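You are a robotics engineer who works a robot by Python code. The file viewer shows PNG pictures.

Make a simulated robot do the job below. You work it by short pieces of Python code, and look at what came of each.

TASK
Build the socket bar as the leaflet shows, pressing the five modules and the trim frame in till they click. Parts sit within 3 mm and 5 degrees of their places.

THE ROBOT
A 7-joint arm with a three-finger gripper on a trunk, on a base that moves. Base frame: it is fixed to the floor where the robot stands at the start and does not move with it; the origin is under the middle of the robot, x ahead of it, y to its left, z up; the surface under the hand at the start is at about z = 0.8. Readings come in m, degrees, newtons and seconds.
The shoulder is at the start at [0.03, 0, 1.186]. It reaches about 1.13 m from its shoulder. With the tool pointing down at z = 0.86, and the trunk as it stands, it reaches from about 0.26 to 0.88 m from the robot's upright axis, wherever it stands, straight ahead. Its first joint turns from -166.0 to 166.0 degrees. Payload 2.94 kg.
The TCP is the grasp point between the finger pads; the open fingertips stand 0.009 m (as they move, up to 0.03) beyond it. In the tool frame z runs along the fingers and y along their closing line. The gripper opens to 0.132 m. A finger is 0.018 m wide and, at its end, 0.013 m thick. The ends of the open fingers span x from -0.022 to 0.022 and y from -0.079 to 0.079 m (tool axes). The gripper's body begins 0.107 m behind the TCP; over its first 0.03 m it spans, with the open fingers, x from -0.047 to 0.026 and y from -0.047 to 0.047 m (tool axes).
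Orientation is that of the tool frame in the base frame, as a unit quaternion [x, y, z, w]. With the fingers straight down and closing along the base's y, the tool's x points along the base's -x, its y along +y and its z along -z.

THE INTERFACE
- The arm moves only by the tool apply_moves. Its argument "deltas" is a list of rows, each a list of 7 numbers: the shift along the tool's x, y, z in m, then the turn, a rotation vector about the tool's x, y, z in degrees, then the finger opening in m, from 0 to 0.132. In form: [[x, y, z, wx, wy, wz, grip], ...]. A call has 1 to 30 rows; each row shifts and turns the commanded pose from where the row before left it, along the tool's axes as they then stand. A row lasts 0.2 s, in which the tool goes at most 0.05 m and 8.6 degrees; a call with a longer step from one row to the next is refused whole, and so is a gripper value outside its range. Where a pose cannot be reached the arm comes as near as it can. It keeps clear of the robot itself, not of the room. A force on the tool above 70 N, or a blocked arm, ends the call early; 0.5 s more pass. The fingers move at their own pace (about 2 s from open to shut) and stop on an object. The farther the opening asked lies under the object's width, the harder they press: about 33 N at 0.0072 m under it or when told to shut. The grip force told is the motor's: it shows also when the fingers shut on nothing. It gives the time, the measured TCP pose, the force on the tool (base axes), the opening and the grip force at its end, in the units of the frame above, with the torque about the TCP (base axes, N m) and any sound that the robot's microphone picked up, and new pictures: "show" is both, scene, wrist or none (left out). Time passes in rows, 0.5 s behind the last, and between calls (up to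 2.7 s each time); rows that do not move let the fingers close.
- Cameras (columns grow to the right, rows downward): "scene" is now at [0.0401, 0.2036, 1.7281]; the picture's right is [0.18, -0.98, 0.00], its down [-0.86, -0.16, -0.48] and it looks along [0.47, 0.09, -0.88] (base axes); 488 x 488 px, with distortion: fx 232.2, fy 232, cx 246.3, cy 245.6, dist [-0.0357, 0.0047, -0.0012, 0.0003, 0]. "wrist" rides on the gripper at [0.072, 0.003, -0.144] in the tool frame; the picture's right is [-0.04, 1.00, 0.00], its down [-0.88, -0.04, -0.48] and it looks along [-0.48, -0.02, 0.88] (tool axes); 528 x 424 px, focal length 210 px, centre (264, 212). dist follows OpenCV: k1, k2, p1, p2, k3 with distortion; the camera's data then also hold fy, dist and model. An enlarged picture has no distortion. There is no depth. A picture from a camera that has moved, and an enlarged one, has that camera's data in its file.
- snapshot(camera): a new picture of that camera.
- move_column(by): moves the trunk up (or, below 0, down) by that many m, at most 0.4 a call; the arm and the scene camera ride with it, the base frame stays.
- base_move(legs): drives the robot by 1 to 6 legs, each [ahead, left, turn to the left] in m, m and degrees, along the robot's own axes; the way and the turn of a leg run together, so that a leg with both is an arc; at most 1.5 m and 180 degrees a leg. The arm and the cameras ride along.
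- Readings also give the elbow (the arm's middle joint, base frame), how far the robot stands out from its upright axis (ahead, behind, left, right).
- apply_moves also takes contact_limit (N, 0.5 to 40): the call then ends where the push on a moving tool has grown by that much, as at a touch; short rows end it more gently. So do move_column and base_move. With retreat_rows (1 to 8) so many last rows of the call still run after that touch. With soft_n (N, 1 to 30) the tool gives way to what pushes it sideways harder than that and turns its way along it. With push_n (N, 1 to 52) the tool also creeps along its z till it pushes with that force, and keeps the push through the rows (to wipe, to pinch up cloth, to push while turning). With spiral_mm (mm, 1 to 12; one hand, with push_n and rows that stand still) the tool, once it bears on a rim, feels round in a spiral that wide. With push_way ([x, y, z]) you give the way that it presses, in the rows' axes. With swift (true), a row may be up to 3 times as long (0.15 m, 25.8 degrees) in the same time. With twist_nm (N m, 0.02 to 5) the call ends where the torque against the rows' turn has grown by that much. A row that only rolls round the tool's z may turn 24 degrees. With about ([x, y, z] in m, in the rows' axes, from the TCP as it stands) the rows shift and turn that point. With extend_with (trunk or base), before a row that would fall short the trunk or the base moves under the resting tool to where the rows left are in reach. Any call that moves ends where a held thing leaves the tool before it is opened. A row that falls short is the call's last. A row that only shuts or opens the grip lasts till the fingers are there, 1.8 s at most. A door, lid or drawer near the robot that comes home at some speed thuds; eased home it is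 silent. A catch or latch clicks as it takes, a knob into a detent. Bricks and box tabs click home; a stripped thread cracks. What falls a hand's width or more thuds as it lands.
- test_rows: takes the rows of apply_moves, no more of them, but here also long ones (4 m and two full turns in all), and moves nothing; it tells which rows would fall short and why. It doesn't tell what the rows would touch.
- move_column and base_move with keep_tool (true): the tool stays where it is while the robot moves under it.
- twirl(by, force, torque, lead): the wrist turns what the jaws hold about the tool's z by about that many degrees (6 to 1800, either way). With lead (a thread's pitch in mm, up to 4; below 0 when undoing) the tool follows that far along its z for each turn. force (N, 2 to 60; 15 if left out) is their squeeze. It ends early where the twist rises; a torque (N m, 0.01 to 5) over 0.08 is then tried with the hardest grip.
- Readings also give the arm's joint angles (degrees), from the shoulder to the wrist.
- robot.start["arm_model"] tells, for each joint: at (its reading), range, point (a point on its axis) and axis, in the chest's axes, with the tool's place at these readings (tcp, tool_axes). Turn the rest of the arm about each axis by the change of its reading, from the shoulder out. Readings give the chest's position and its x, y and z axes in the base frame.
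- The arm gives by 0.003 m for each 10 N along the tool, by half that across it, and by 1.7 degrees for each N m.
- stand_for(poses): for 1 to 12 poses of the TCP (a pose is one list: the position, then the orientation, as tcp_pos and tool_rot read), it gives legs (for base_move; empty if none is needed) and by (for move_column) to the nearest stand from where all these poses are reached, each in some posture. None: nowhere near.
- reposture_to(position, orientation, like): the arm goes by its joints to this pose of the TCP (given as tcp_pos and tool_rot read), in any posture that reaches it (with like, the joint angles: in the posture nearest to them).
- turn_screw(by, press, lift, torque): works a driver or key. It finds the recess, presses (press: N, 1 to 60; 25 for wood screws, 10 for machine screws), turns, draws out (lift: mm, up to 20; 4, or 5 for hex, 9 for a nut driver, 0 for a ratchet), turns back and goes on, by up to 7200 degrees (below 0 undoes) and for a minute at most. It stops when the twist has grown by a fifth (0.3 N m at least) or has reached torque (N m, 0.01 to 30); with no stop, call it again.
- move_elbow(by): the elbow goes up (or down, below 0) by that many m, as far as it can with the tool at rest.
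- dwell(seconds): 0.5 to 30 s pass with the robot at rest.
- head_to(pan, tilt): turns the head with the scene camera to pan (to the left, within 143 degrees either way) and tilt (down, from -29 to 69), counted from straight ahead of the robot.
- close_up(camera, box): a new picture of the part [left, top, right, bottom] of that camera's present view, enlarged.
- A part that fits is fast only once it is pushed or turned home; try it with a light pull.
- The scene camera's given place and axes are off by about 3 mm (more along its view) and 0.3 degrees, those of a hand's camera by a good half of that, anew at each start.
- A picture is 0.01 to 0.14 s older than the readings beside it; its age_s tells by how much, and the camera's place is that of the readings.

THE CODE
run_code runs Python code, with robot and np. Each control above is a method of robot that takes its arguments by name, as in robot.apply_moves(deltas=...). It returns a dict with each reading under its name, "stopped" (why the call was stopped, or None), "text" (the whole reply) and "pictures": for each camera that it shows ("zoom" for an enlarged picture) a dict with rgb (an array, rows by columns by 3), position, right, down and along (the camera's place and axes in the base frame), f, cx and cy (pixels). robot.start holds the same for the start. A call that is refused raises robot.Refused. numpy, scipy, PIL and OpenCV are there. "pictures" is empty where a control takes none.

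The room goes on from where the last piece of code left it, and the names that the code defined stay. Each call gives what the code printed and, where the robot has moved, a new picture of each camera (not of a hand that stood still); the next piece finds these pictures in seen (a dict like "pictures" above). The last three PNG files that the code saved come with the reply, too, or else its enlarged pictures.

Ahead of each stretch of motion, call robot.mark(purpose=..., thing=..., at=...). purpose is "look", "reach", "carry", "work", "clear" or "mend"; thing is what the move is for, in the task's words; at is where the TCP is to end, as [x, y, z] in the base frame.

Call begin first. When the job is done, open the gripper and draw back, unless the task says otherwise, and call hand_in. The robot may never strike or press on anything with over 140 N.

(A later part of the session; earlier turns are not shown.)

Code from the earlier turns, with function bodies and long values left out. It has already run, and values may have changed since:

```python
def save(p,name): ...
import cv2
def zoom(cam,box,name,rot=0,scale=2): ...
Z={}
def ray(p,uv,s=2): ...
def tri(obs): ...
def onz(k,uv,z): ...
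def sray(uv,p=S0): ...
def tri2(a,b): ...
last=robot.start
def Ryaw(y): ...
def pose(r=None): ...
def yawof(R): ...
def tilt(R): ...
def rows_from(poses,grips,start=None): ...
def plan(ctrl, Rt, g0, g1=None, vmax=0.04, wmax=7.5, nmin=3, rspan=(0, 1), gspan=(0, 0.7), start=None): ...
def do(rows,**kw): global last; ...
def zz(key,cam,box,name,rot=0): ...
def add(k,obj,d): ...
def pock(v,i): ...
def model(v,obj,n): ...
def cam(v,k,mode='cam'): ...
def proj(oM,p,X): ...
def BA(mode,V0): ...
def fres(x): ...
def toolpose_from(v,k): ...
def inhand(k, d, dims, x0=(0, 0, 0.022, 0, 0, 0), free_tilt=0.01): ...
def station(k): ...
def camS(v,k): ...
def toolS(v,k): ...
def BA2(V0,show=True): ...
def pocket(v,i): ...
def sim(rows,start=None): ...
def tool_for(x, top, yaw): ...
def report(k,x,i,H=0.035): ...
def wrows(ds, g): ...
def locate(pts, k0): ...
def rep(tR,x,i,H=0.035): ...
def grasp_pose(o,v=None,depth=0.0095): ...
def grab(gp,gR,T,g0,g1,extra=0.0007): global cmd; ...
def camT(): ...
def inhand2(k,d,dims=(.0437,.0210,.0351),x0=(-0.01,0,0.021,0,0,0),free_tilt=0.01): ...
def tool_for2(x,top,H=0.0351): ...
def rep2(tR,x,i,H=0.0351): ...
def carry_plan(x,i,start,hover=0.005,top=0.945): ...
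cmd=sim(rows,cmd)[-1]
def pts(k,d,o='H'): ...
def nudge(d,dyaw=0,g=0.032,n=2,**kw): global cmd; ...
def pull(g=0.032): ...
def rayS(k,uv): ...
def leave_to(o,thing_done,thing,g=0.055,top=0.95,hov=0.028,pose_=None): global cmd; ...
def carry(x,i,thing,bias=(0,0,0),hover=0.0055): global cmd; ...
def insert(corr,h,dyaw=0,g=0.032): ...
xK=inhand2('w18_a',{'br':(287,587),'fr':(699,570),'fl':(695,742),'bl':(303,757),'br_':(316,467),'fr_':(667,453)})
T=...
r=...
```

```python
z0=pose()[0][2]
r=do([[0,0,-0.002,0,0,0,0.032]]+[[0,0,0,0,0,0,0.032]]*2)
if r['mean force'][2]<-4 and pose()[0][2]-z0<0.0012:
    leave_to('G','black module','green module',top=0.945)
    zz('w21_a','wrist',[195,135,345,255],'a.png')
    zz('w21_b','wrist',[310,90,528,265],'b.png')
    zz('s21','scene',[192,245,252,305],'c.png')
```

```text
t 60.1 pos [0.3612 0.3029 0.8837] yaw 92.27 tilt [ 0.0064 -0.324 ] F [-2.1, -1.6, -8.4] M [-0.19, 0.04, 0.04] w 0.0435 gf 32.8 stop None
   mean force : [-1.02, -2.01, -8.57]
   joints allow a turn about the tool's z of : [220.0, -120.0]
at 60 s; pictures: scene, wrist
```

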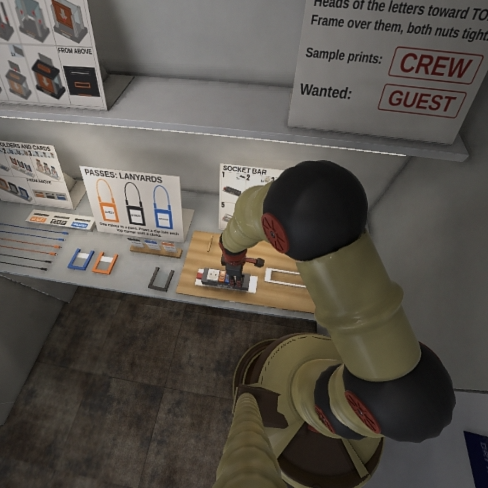

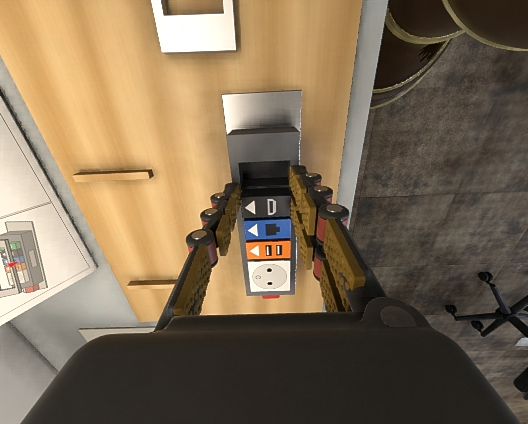

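```python
zz('w20x_a','wrist',[205,125,335,229],'a.png')
def shift(a,b,box):
    A=cv2.cvtColor(Z[a]['rgb'],cv2.COLOR_RGB2GRAY).astype(np.float32);B=cv2.cvtColor(Z[b]['rgb'],cv2.COLOR_RGB2GRAY).astype(np.float32)
    l,t,r_,b_=box;m=cv2.matchTemplate(B[t-10:b_+10,l-10:r_+10],A[t:b_,l:r_],cv2.TM_CCOEFF_NORMED);y,x=np.unravel_index(m.argmax(),m.shape);return x-10,y-10,m.max()
print('housing',shift('w20_a','w20x_a',(100,130,200,200)),'blue',shift('w20_a','w20x_a',(170,385,300,412)),'black',shift('w20_a','w20x_a',(155,295,300,370)))
```

```text
housing (np.int64(1), np.int64(-2), np.float32(0.99344236)) blue (np.int64(0), np.int64(-3), np.float32(0.98613054)) black (np.int64(0), np.int64(0), np.float32(0.9997094))
at 60 s; pictures: a.png
```

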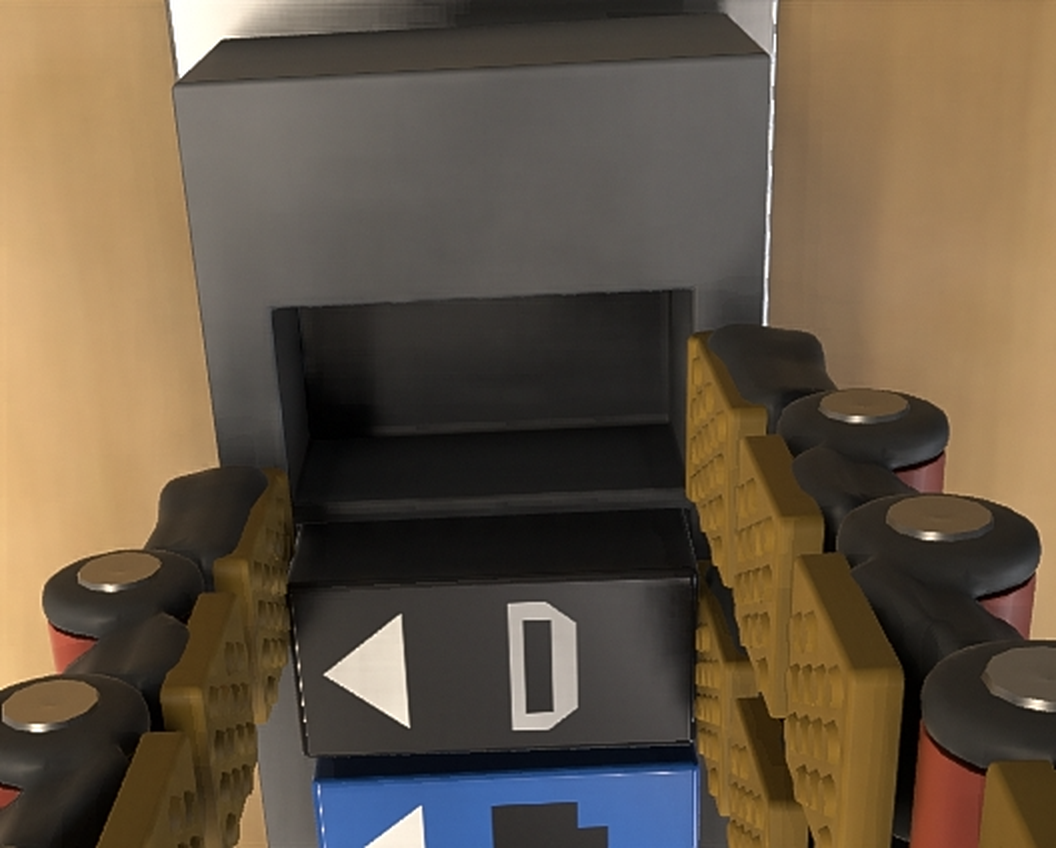

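```python
r=do([[0,0,0.003,0,0,0,0.032]]*2+[[0,0,0,0,0,0,0.032]])
zz('w20y_a','wrist',[205,125,335,229],'c.png')
sh=shift('w20_a','w20y_a',(170,385,300,412));print('blue shift against the seated picture',sh)
if sh[1]>=-1:
    leave_to('G','black module','green module',top=0.945)
    zz('w21_a','wrist',[195,135,345,255],'a.png')
    zz('w21_b','wrist',[300,120,528,303],'b.png')
    zz('s21','scene',[192,245,252,305],'c.png')
```

```text
t 60.8 pos [0.3612 0.3028 0.884 ] yaw 92.27 tilt [ 0.0826 -0.0794] F [-1.1, -4.4, 5.4] M [-0.12, 0.05, 0.01] w 0.0435 gf 32.6 stop None
   joints allow a turn about the tool's z of : [220.0, -120.0]
blue shift against the seated picture (np.int64(0), np.int64(-4), np.float32(0.99051636))
at 61 s; pictures: scene, wrist, c.png
```

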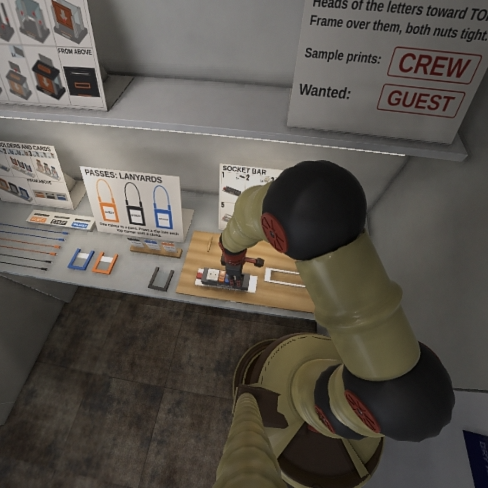

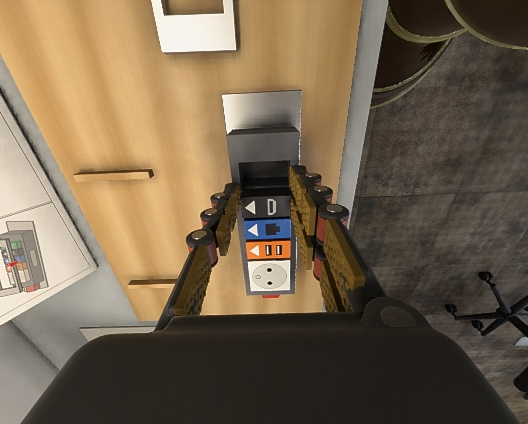

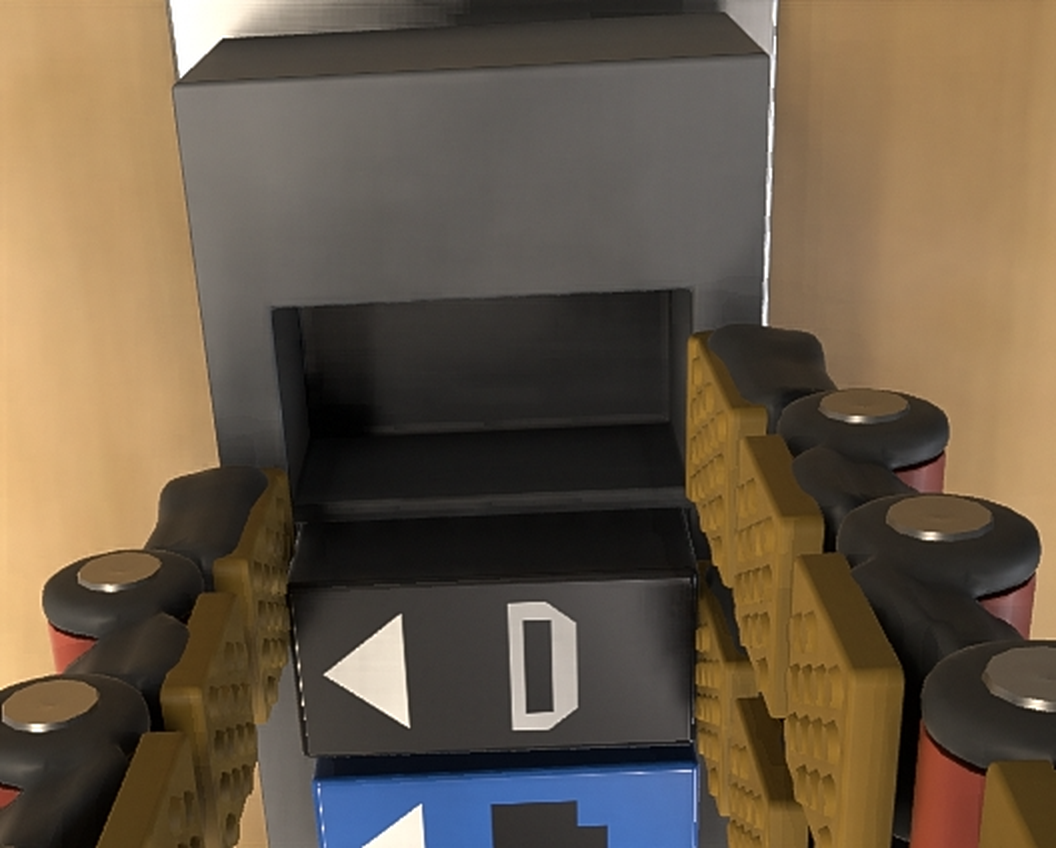

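```python
robot.mark(purpose='mend',thing='black module',at=[0.3592,0.3018,0.884])
r=do([[0,0,-0.003,0,0,0,0.032]]*2+[[0,0,-0.002,0,0,0,0.032]]+[[0,0,0,0,0,0,0.032]]*3)
zz('w20z_a','wrist',[205,125,335,229],'c.png')
print('housing',shift('w20_a','w20z_a',(100,130,200,200)))
```

```text
t 62.1 pos [0.361 0.303 0.89 ] yaw 92.27 tilt [ 0.1684 -0.3208] F [-0.8, -3.0, -3.9] M [-0.19, 0.05, 0.05] w 0.0435 gf 32.2 stop None
   mean force : [-0.44, -2.55, -5.74]
   joints allow a turn about the tool's z of : [220.0, -120.0]
housing (np.int64(3), np.int64(-8), np.float32(0.98234266))
at 62 s; pictures: scene, wrist, c.png
```

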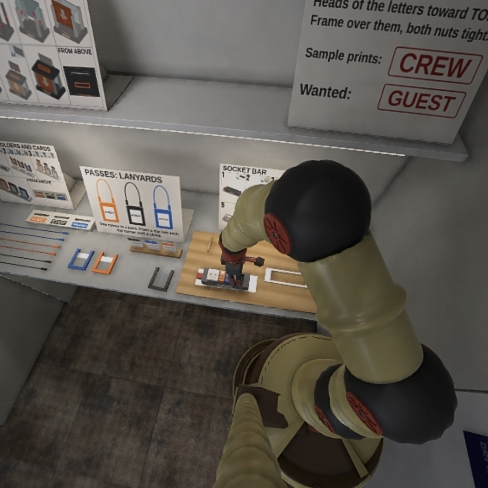

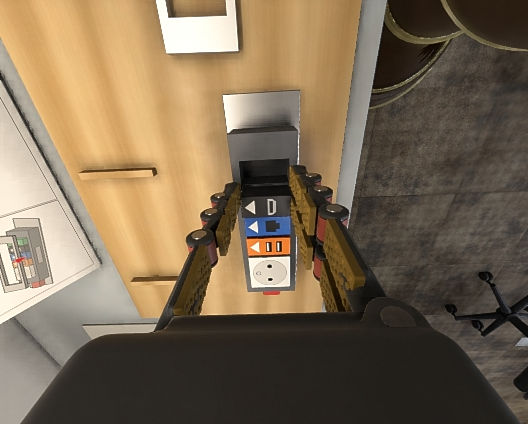

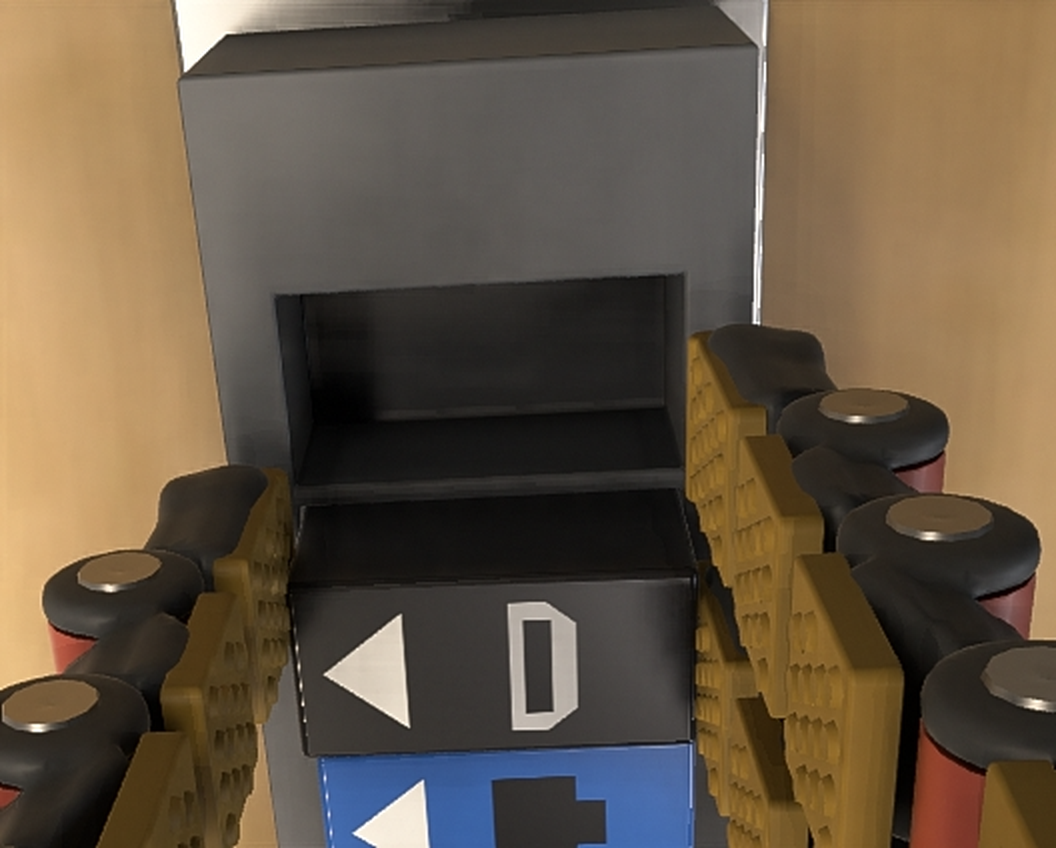

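```python
robot.mark(purpose='mend',thing='black module',at=[0.3592,0.3018,0.882])
r=do(wrows([[0,-0.0003,-0.0+0.003],[0,-0.0003,0.004],[0,0,0.003]],0.032))
z1=pose()[0][2]
r=do(wrows([[0,0,-0.003],[0,0,-0.004],[0,0,-0.004]],0.032),contact_limit=6)
r=do([[0,0,0,0,0,0,0.032]]*6,push_n=22)
zz('w20w_a','wrist',[205,125,335,229],'a.png')
print('housing',shift('w20_a','w20w_a',(100,130,200,200)),'blue',shift('w20_a','w20w_a',(170,385,300,412)))
```

```text
t 63.6 pos [0.3611 0.3033 0.8995] yaw 92.35 tilt [0.2382 0.2482] F [0.5, 1.1, -0.1] M [0.1, -0.07, 0.06] w 0.0435 gf 32.9 stop None
   joints allow a turn about the tool's z of : [220.0, -120.0]
   heard : pop
t 64.5 pos [0.3605 0.3018 0.8882] yaw 92.35 tilt [0.1588 0.1655] F [-0.6, 0.1, 3.5] M [0.03, 0.02, 0.01] w 0.0435 gf 33.0 stop None
   joints allow a turn about the tool's z of : [220.0, -120.0]
t 65.9 pos [0.3607 0.3031 0.8818] yaw 92.35 tilt [0.2382 0.2482] F [-0.3, -6.1, 24.2] M [-0.07, -0.06, -0.03] w 0.0435 gf 33.0 stop None
   mean force : [-0.58, -1.64, 13.18]
   joints allow a turn about the tool's z of : [220.0, -120.0]
   heard : snap
housing (np.int64(-2), np.int64(2), np.float32(0.99277085)) blue (np.int64(0), np.int64(1), np.float32(0.99111336))
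at 66 s; pictures: scene, wrist, a.png
```

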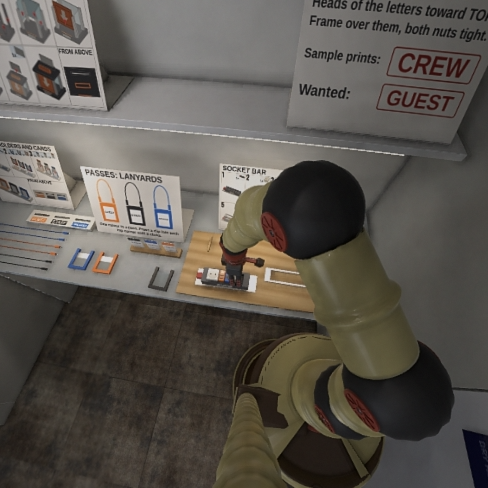

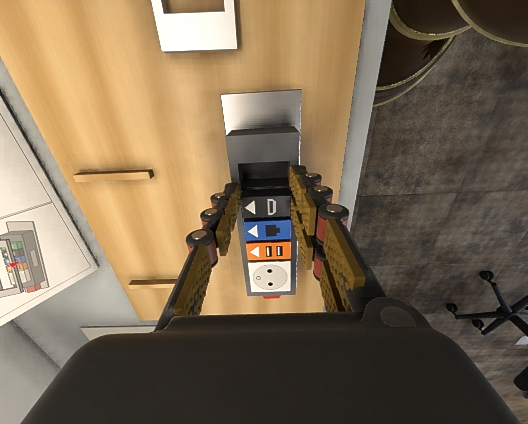

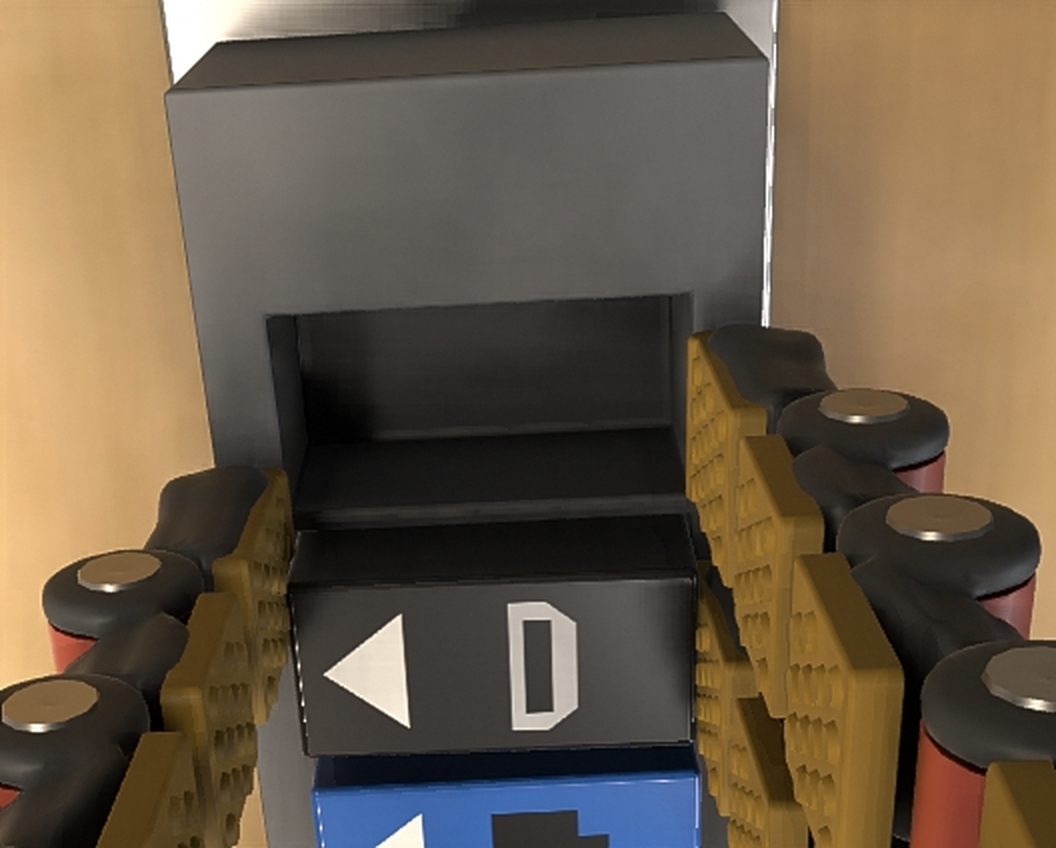

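```python
def pull(g=0.032,f=4.0):
    F=last['wrist_force'][2];d=(F+f)*0.00041
    return do([[0,0,-d/3,0,0,0,g]]*3+[[0,0,0,0,0,0,g]]*3)
robot.mark(purpose='work',thing='black module',at=[0.3592,0.3018,0.882])
r=pull()
zz('w20v_a','wrist',[205,125,335,229],'a.png')
print('housing',shift('w20w_a','w20v_a',(100,130,200,200)),'blue',shift('w20w_a','w20v_a',(170,385,300,412)))
```

```text
t 67.2 pos [0.3601 0.3027 0.884 ] yaw 92.11 tilt [0.4036 0.0885] F [2.7, 2.1, -7.5] M [0.03, -0.14, -0.03] w 0.0435 gf 33.3 stop None
   mean force : [2.57, 2.43, -7.19]
   joints allow a turn about the tool's z of : [220.0, -120.0]
housing (np.int64(1), np.int64(-1), np.float32(0.99325866)) blue (np.int64(-1), np.int64(-1), np.float32(0.97823775))
at 67 s; pictures: scene, wrist, a.png
```

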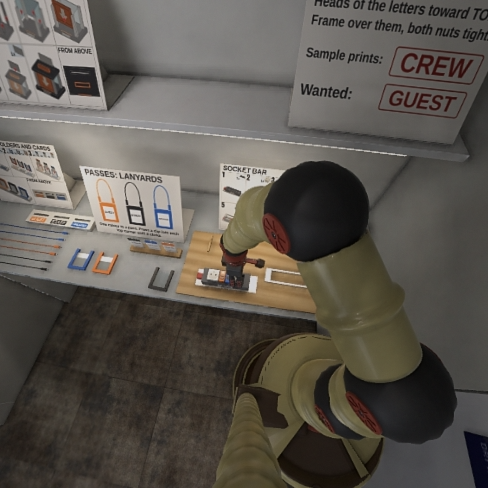

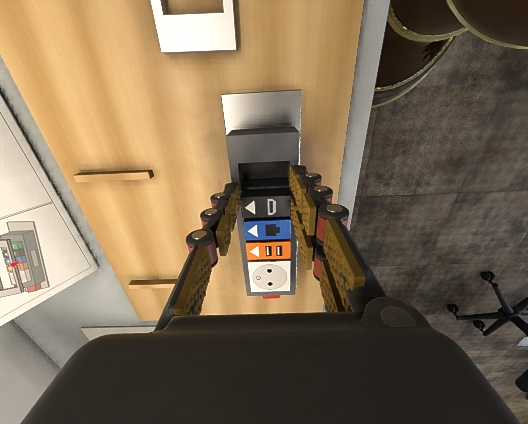

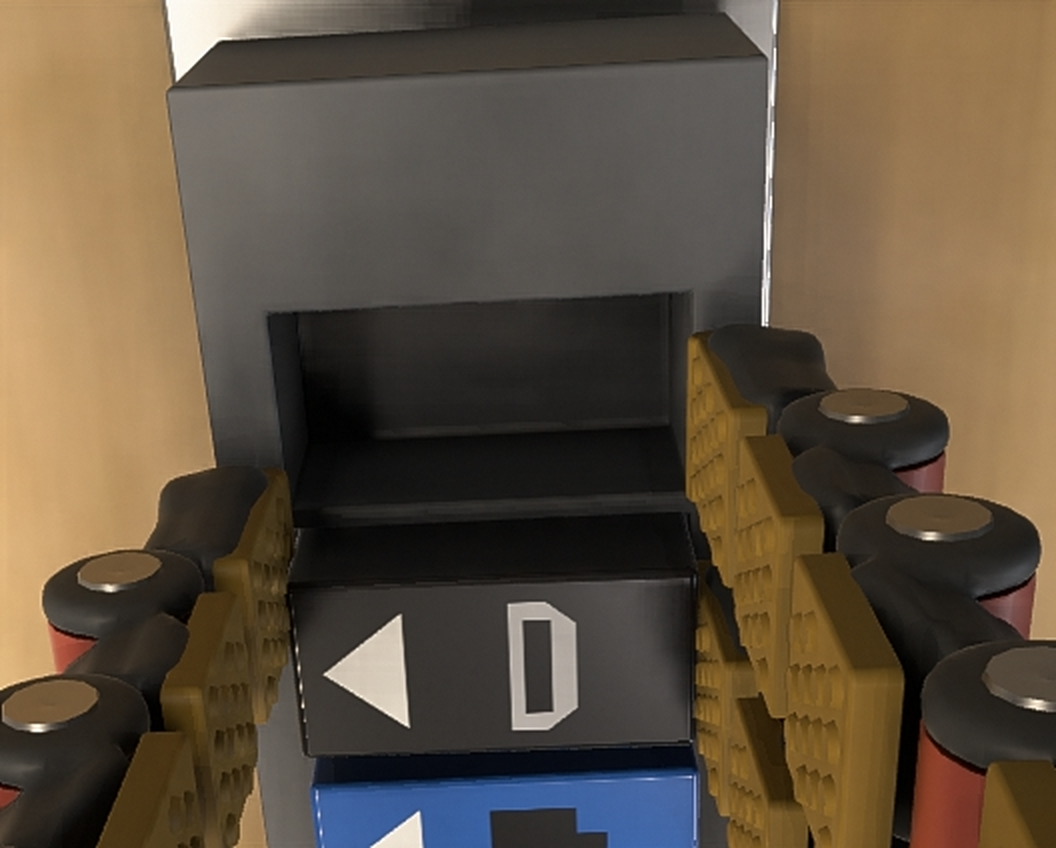

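```python
def leave_to(o,thing_done,thing,g=0.055,top=0.95,hov=0.028,pose_=None,relief=0.002):
    global cmd
    robot.mark(purpose='clear',thing=thing_done,at=[float(x) for x in pose()[0]+[0,0,0.03]])
    do([[0,0,relief,0,0,0,0.045],[0,0,0,0,0,0,0.055]])
    st=pose();gp,gR=pose_ or grasp_pose(o);hv=gp+[0,0,hov];s=st[0]
    mv=plan([[s[0],s[1],top+0.01],[s[0],s[1],top],[hv[0],hv[1],top+0.01],[hv[0],hv[1],top-0.02],hv],gR,0.055,g,vmax=0.042,rspan=(0.15,0.9),gspan=(0.2,0.7),start=st)
    print([tuple(p.round(3).tolist()) for p,R in sim(mv,st)])
    robot.mark(purpose='reach',thing=thing,at=[float(x) for x in gp])
    r=do(mv);cmd=(hv,gR);print('cmd',hv);return r
leave_to('G','black module','green module',top=0.945)
zz('w21_a','wrist',[195,135,345,255],'a.png')
zz('w21_b','wrist',[300,120,528,303],'b.png')
zz('s21','scene',[192,245,252,305],'c.png');
```

```text
t 68.8 pos [0.3613 0.3021 0.8834] yaw 92.11 tilt [0.4036 0.0885] F [0.5, -0.3, 0.3] M [0.0, 0.02, -0.01] w 0.0542 gf 0.0 stop None
   joints allow a turn about the tool's z of : [220.0, -120.0]
[(0.361, 0.302, 0.898), (0.365, 0.296, 0.919), (0.377, 0.275, 0.934), (0.394, 0.247, 0.94), (0.413, 0.215, 0.943), (0.433, 0.182, 0.944), (0.453, 0.147, 0.943), (0.473, 0.114, 0.94), (0.492, 0.082, 0.936), (0.509, 0.054, 0.931), (0.523, 0.03, 0.922), (0.531, 0.015, 0.908), (0.533, 0.013, 0.894)]
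t 71.9 pos [0.5351 0.0134 0.8942] yaw 110.20 tilt [-0.282   0.1967] F [0.5, -0.5, 0.7] M [0.02, -0.04, -0.05] w 0.0542 gf 0.0 stop None
   joints allow a turn about the tool's z of : [280.0, -60.0]
cmd [0.5328 0.0132 0.8938]
at 72 s; pictures: scene, wrist, a.png, b.png, c.png
```

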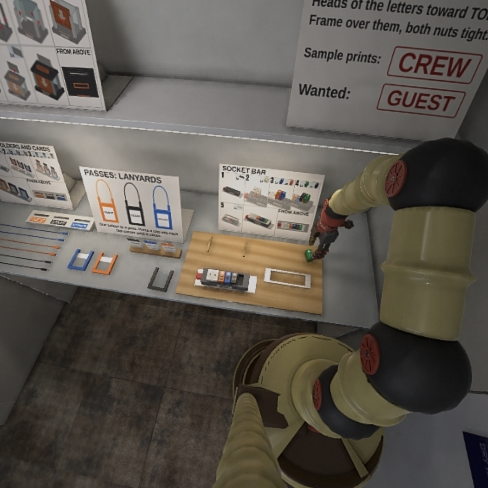

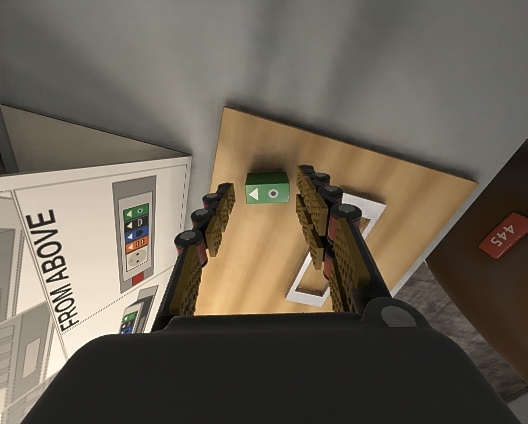

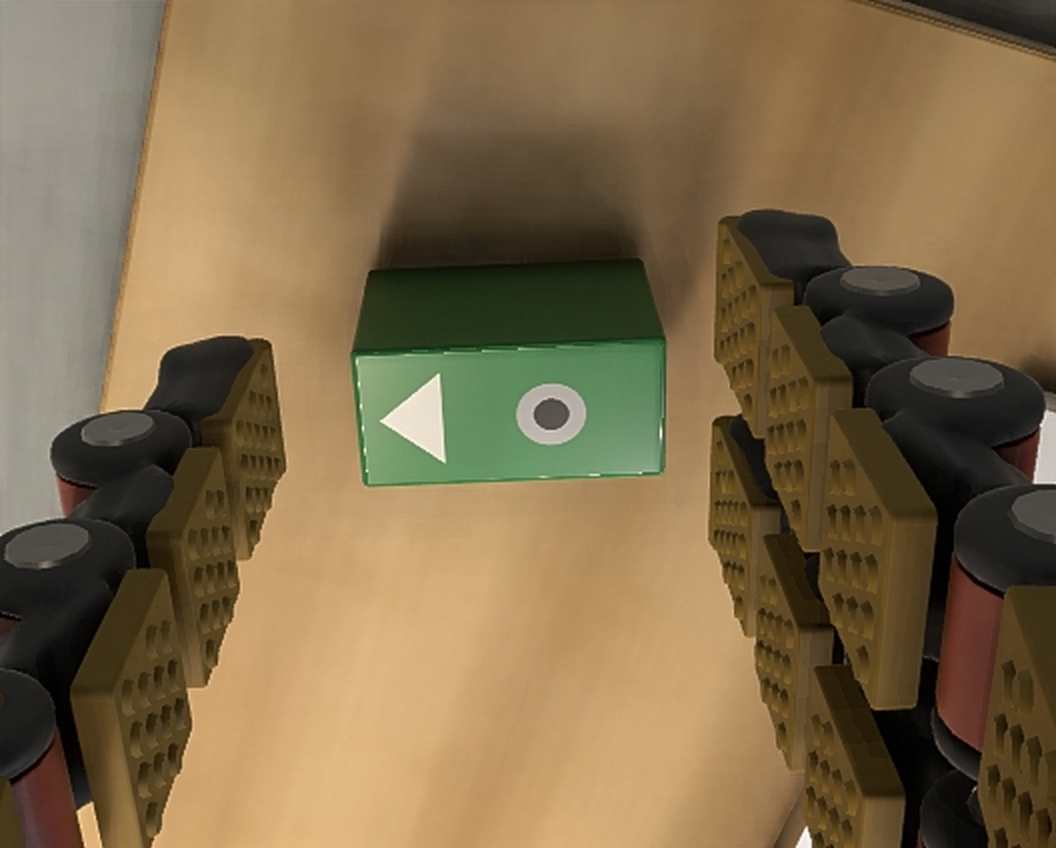

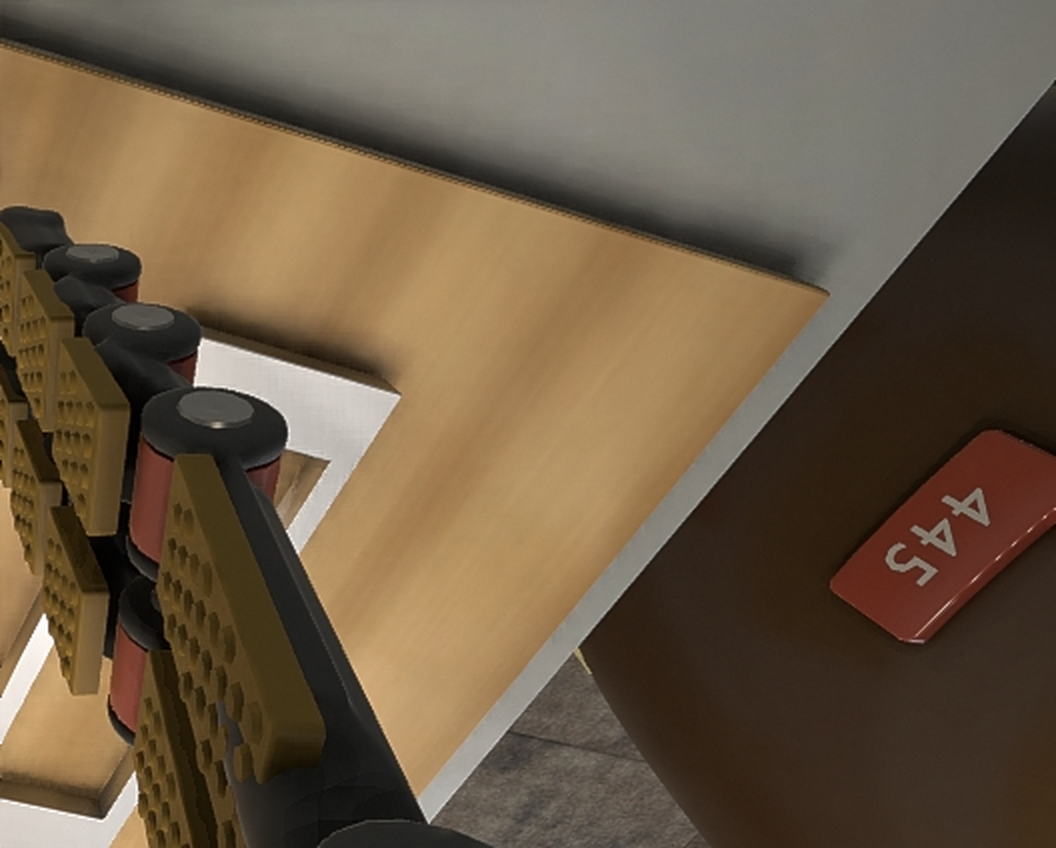

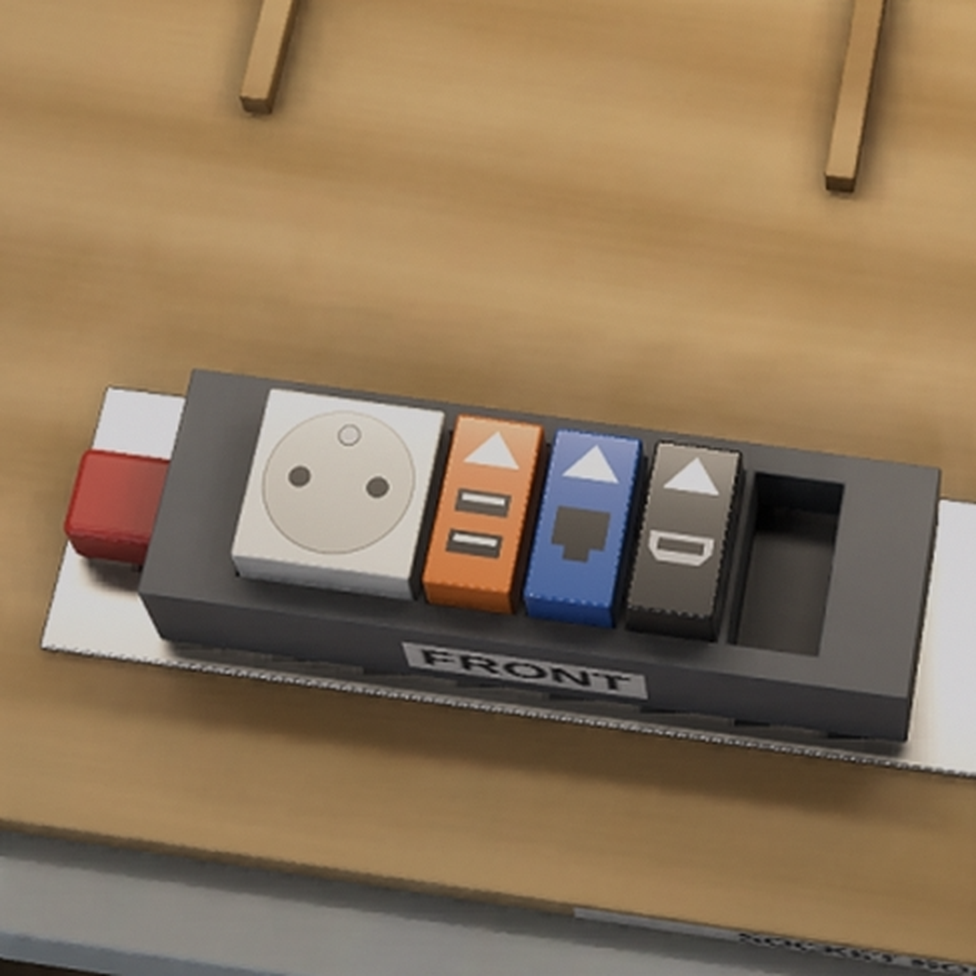

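```python
gd={'br':(351,353),'fr':(666,338),'fl':(664,474),'bl':(364,488),'br_':(370,271),'fr_':(641,259)}
T=locate(pts('w21_a',gd,'G')+pts('w21_b',{'fr':(401,395),'ifr':(327,460),'ifl':(105,818)},'F'),'w21_a')
xg=inhand2('w21_a',gd,x0=(-0.01,0,0.05,0,0,0))
gp,gR=grasp_pose('G');d=gp-T[0];print(gp,yawof(gR),d,'in tool axes',T[1].inv().apply(d))
assert np.abs(d[:2]).max()<0.005 and -0.034<d[2]<-0.024
r=grab(gp,gR,T,0.055,0.032,extra=0.0002)
zz('w22_a','wrist',[205,140,335,244],'a.png');
```

```text
tool [0.5349 0.0124 0.8952] yaw 110.25 tilt [-0.3616  0.2299] res [ 0.9 -0.4 -0.8  0.7 -0.7  0.5  0.7 -0.8 -0.7  0.2  0.1  0.2 -0.5 -0.8  2.3 -0.5 -1.   0.7 -0.2 -0.6  0.7  0.2  0.6  0.3]
in hand [-0.011   0.0015  0.0498] [ 0.0883  0.2375 -0.3082] res [ 0.1 -0.2 -0.4  0.1  0.   0.2  0.3 -0.4 -0.8  0.5  0.8 -0.1  0.2  0.4]
[0.5328 0.0132 0.8658] 110.31398769205158 [-0.0021  0.0008 -0.0294] in tool axes [-0.0013  0.0016  0.0294]
t 73.9 pos [0.5316 0.014  0.8634] yaw 110.36 tilt [ 0.0573 -0.319 ] F [-0.2, 0.5, 1.1] M [0.0, 0.0, -0.01] w 0.0436 gf 29.9 stop None
   mean force : [-0.1, -0.06, 0.0]
   joints allow a turn about the tool's z of : [280.0, -60.0]
at 74 s; pictures: scene, wrist, a.png
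```

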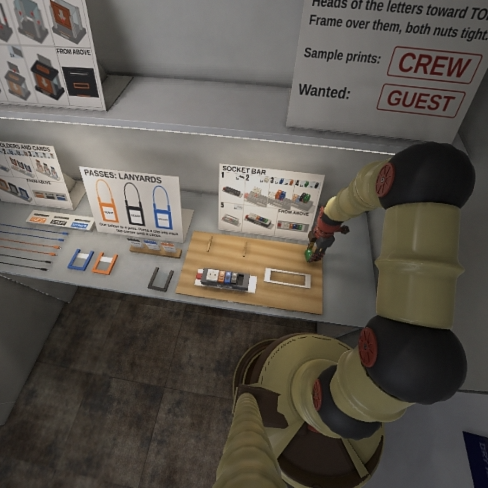

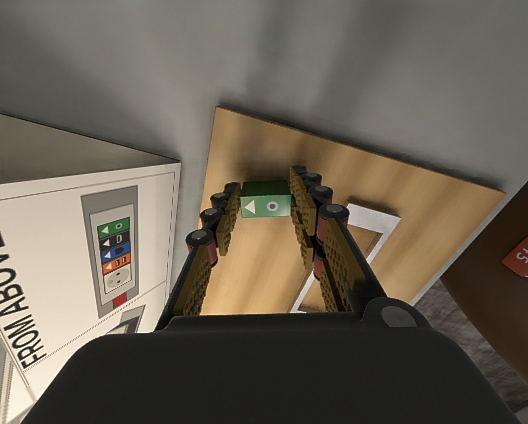

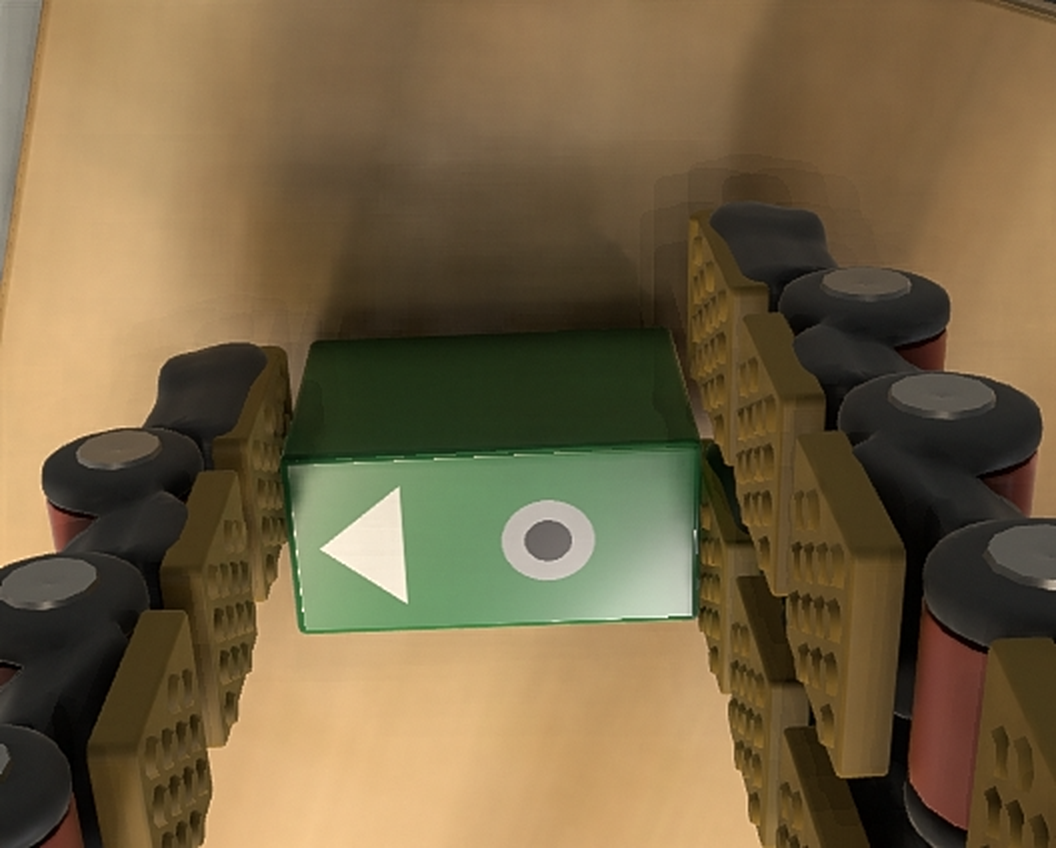

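```python
xG=inhand2('w22_a',{'br':(281,460),'fr':(702,440),'fl':(697,618),'bl':(299,634),'br_':(312,341),'fr_':(668,327)})
carry(xG,4,'green module',bias=(0.0003,-0.0008,0),hover=0.0048)
zz('w23_a','wrist',[205,125,335,229],'a.png')
zz('w23_b','wrist',[180,165,360,309],'b.png')
zz('w23_c','wrist',[140,0,300,128],'c.png');
```

```text
in hand [-0.0093 -0.0003  0.0186] [ 0.0314 -0.2392 -0.1216] res [-0.2 -0.7 -0.7  1.   0.6  0.   0.7 -0.3 -0.8  0.4  0.4 -0.5  0.1 -0.4]
[(0.532, 0.014, 0.823), (0.53, 0.017, 0.842), (0.522, 0.029, 0.862), (0.508, 0.051, 0.875), (0.491, 0.077, 0.883), (0.472, 0.106, 0.888), (0.452, 0.136, 0.892), (0.433, 0.166, 0.893), (0.414, 0.195, 0.893), (0.396, 0.222, 0.891), (0.381, 0.247, 0.887), (0.368, 0.266, 0.88), (0.361, 0.277, 0.866), (0.36, 0.278, 0.853)]
t 77.2 pos [0.3581 0.2781 0.9096] yaw 92.43 tilt [0.0793 0.0827] F [-0.1, 0.6, -0.6] M [0.0, 0.01, 0.02] w 0.0436 gf 33.4 stop None
   joints allow a turn about the tool's z of : [220.0, -120.0]
planned [0.3601 0.278  0.9062] cmd [0.3591 0.2777 0.9065]
at 77 s; pictures: scene, wrist, a.png, b.png, c.png
```

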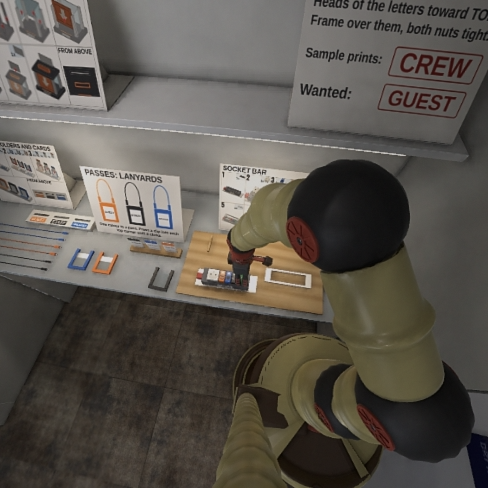

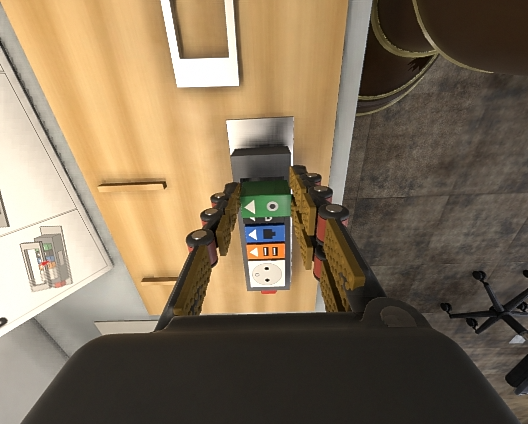

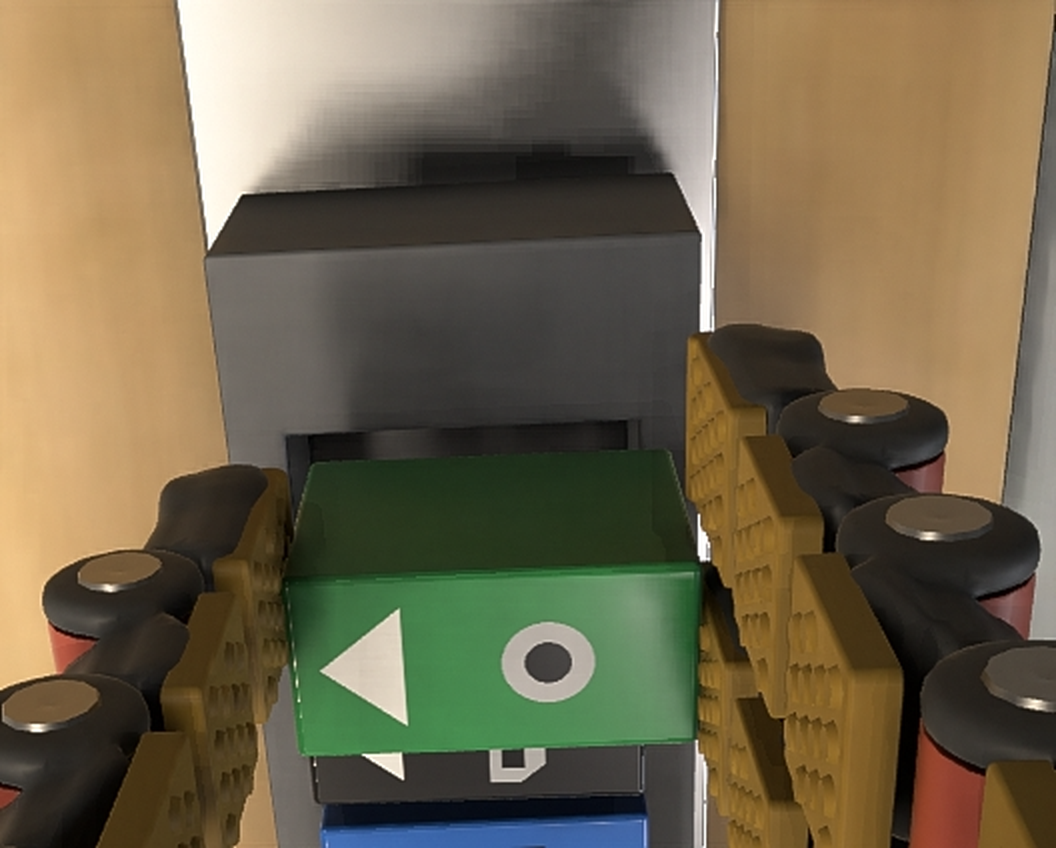

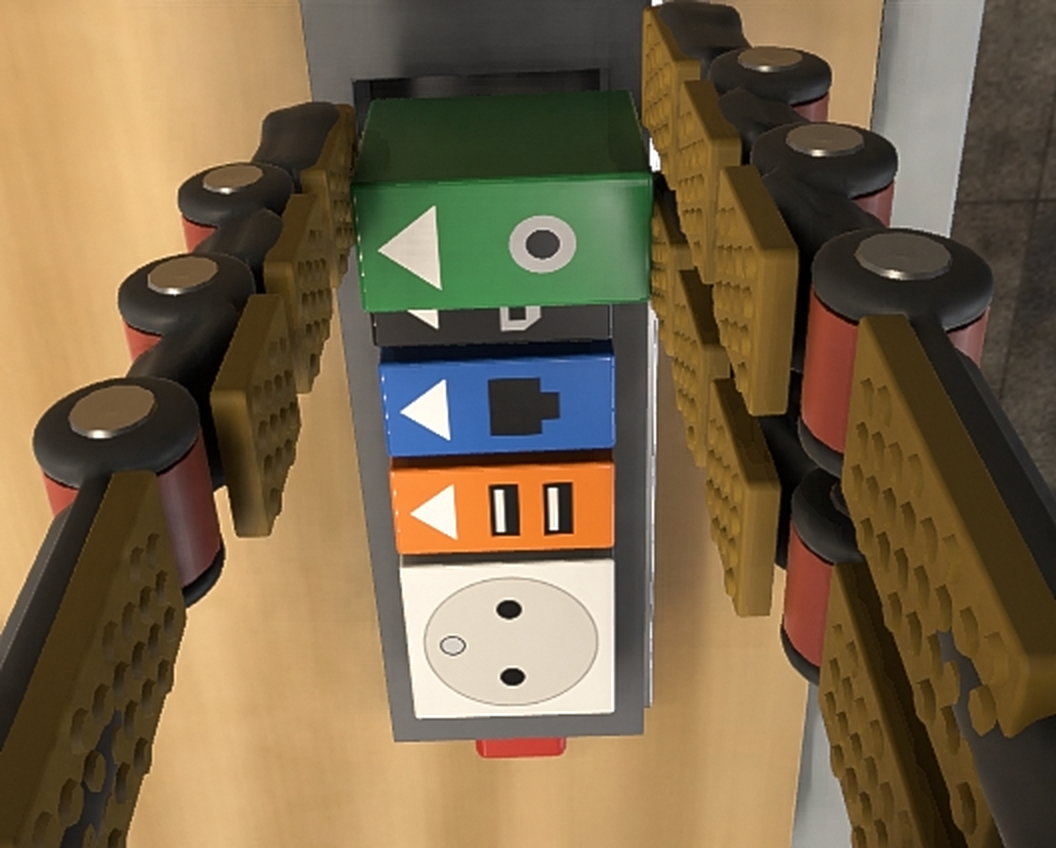

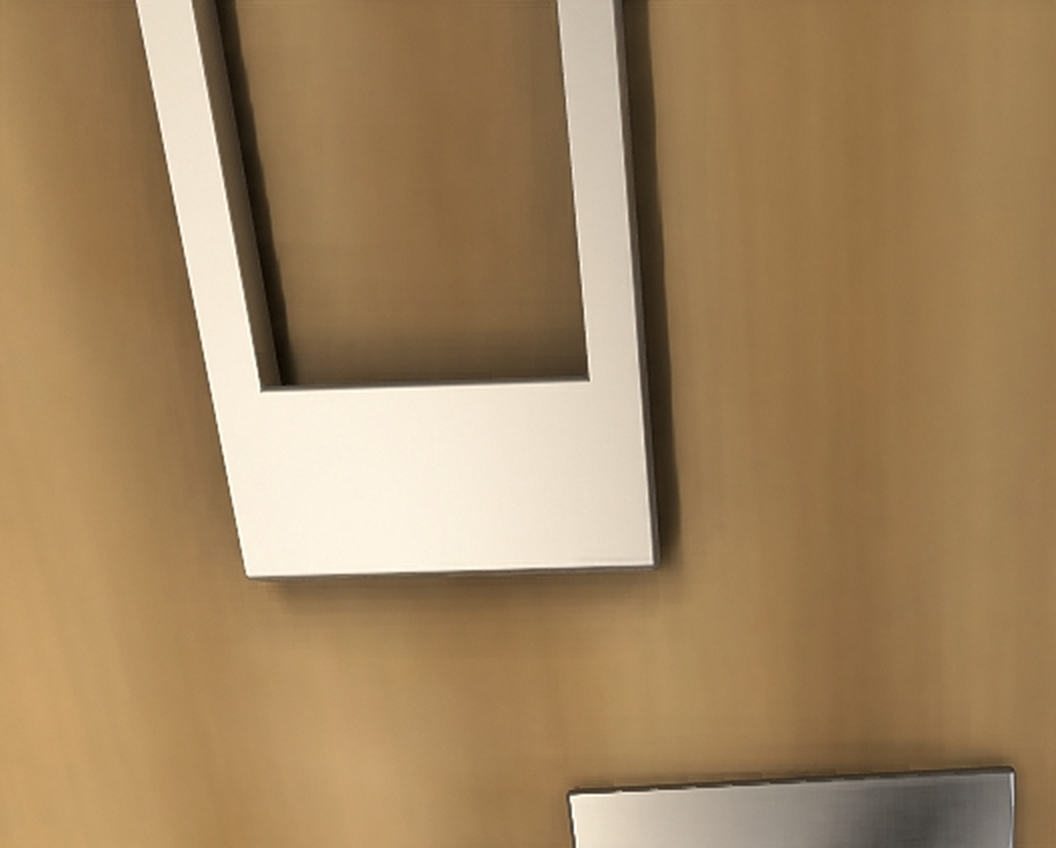

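```python
T=locate(pts('w23_a',{'hbr':(206,258),'hfr':(701,235),'4br':(285,435),'4fr':(640,419)})+pts('w23_b',{'hbl':(394,742),'hfl':(642,734)})+pts('w23_c',{'bl':(246,577),'fl':(655,566),'ibl':(260,391),'ifl':(590,381)},'F'),'w23_a')
xG=inhand2('w23_a',{'br':(281,581),'fr':(702,562),'fl':(697,739),'bl':(299,755),'br_':(312,463),'fr_':(668,449)})
e,ye=rep2(T,xG,4)
assert np.abs(e[:2]).max()<0.005 and e[2]>0.004
nudge([-e[0]*0.9,-e[1]*0.9,-(e[2]-0.0032)],dyaw=-ye)
zz('w24_a','wrist',[205,125,335,229],'a.png')
zz('w24_b','wrist',[180,165,360,309],'b.png')
zz('w24_c','wrist',[140,0,300,128],'c.png');
```

```text
tool [0.3564 0.2782 0.9111] yaw 92.41 tilt [0.2515 0.0617] res [ 2.1 -1.1  1.5  0.4  2.1 -0.8  0.9  0.7 -1.8 -0.6 -1.9  0.8 -0.3  0.8 -3.1  0.   0.6  0.2 -2.6 -0.1 -1.2  0.1  1.  -0.1 -1.2 -0.2]
in hand [-0.0093 -0.0003  0.0187] [ 0.0416 -0.3089 -0.0719] res [-0.  -0.6 -0.8  0.7  0.5  0.3  0.7 -0.2 -0.7  0.2  0.3 -0.5  0.1 -0.5]
top-pocket [-0.0034 -0.0007  0.0447] bottom-pocket [-0.0032 -0.0004  0.0096] yaw err 0.07
t 78.1 pos [0.3625 0.2782 0.903 ] yaw 92.43 tilt [0.162  0.0034] F [0.6, -0.3, -1.0] M [0.07, 0.03, 0.0] w 0.0436 gf 32.3 stop None
   joints allow a turn about the tool's z of : [220.0, -120.0]
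at 78 s; pictures: scene, wrist, a.png, b.png, c.png
```

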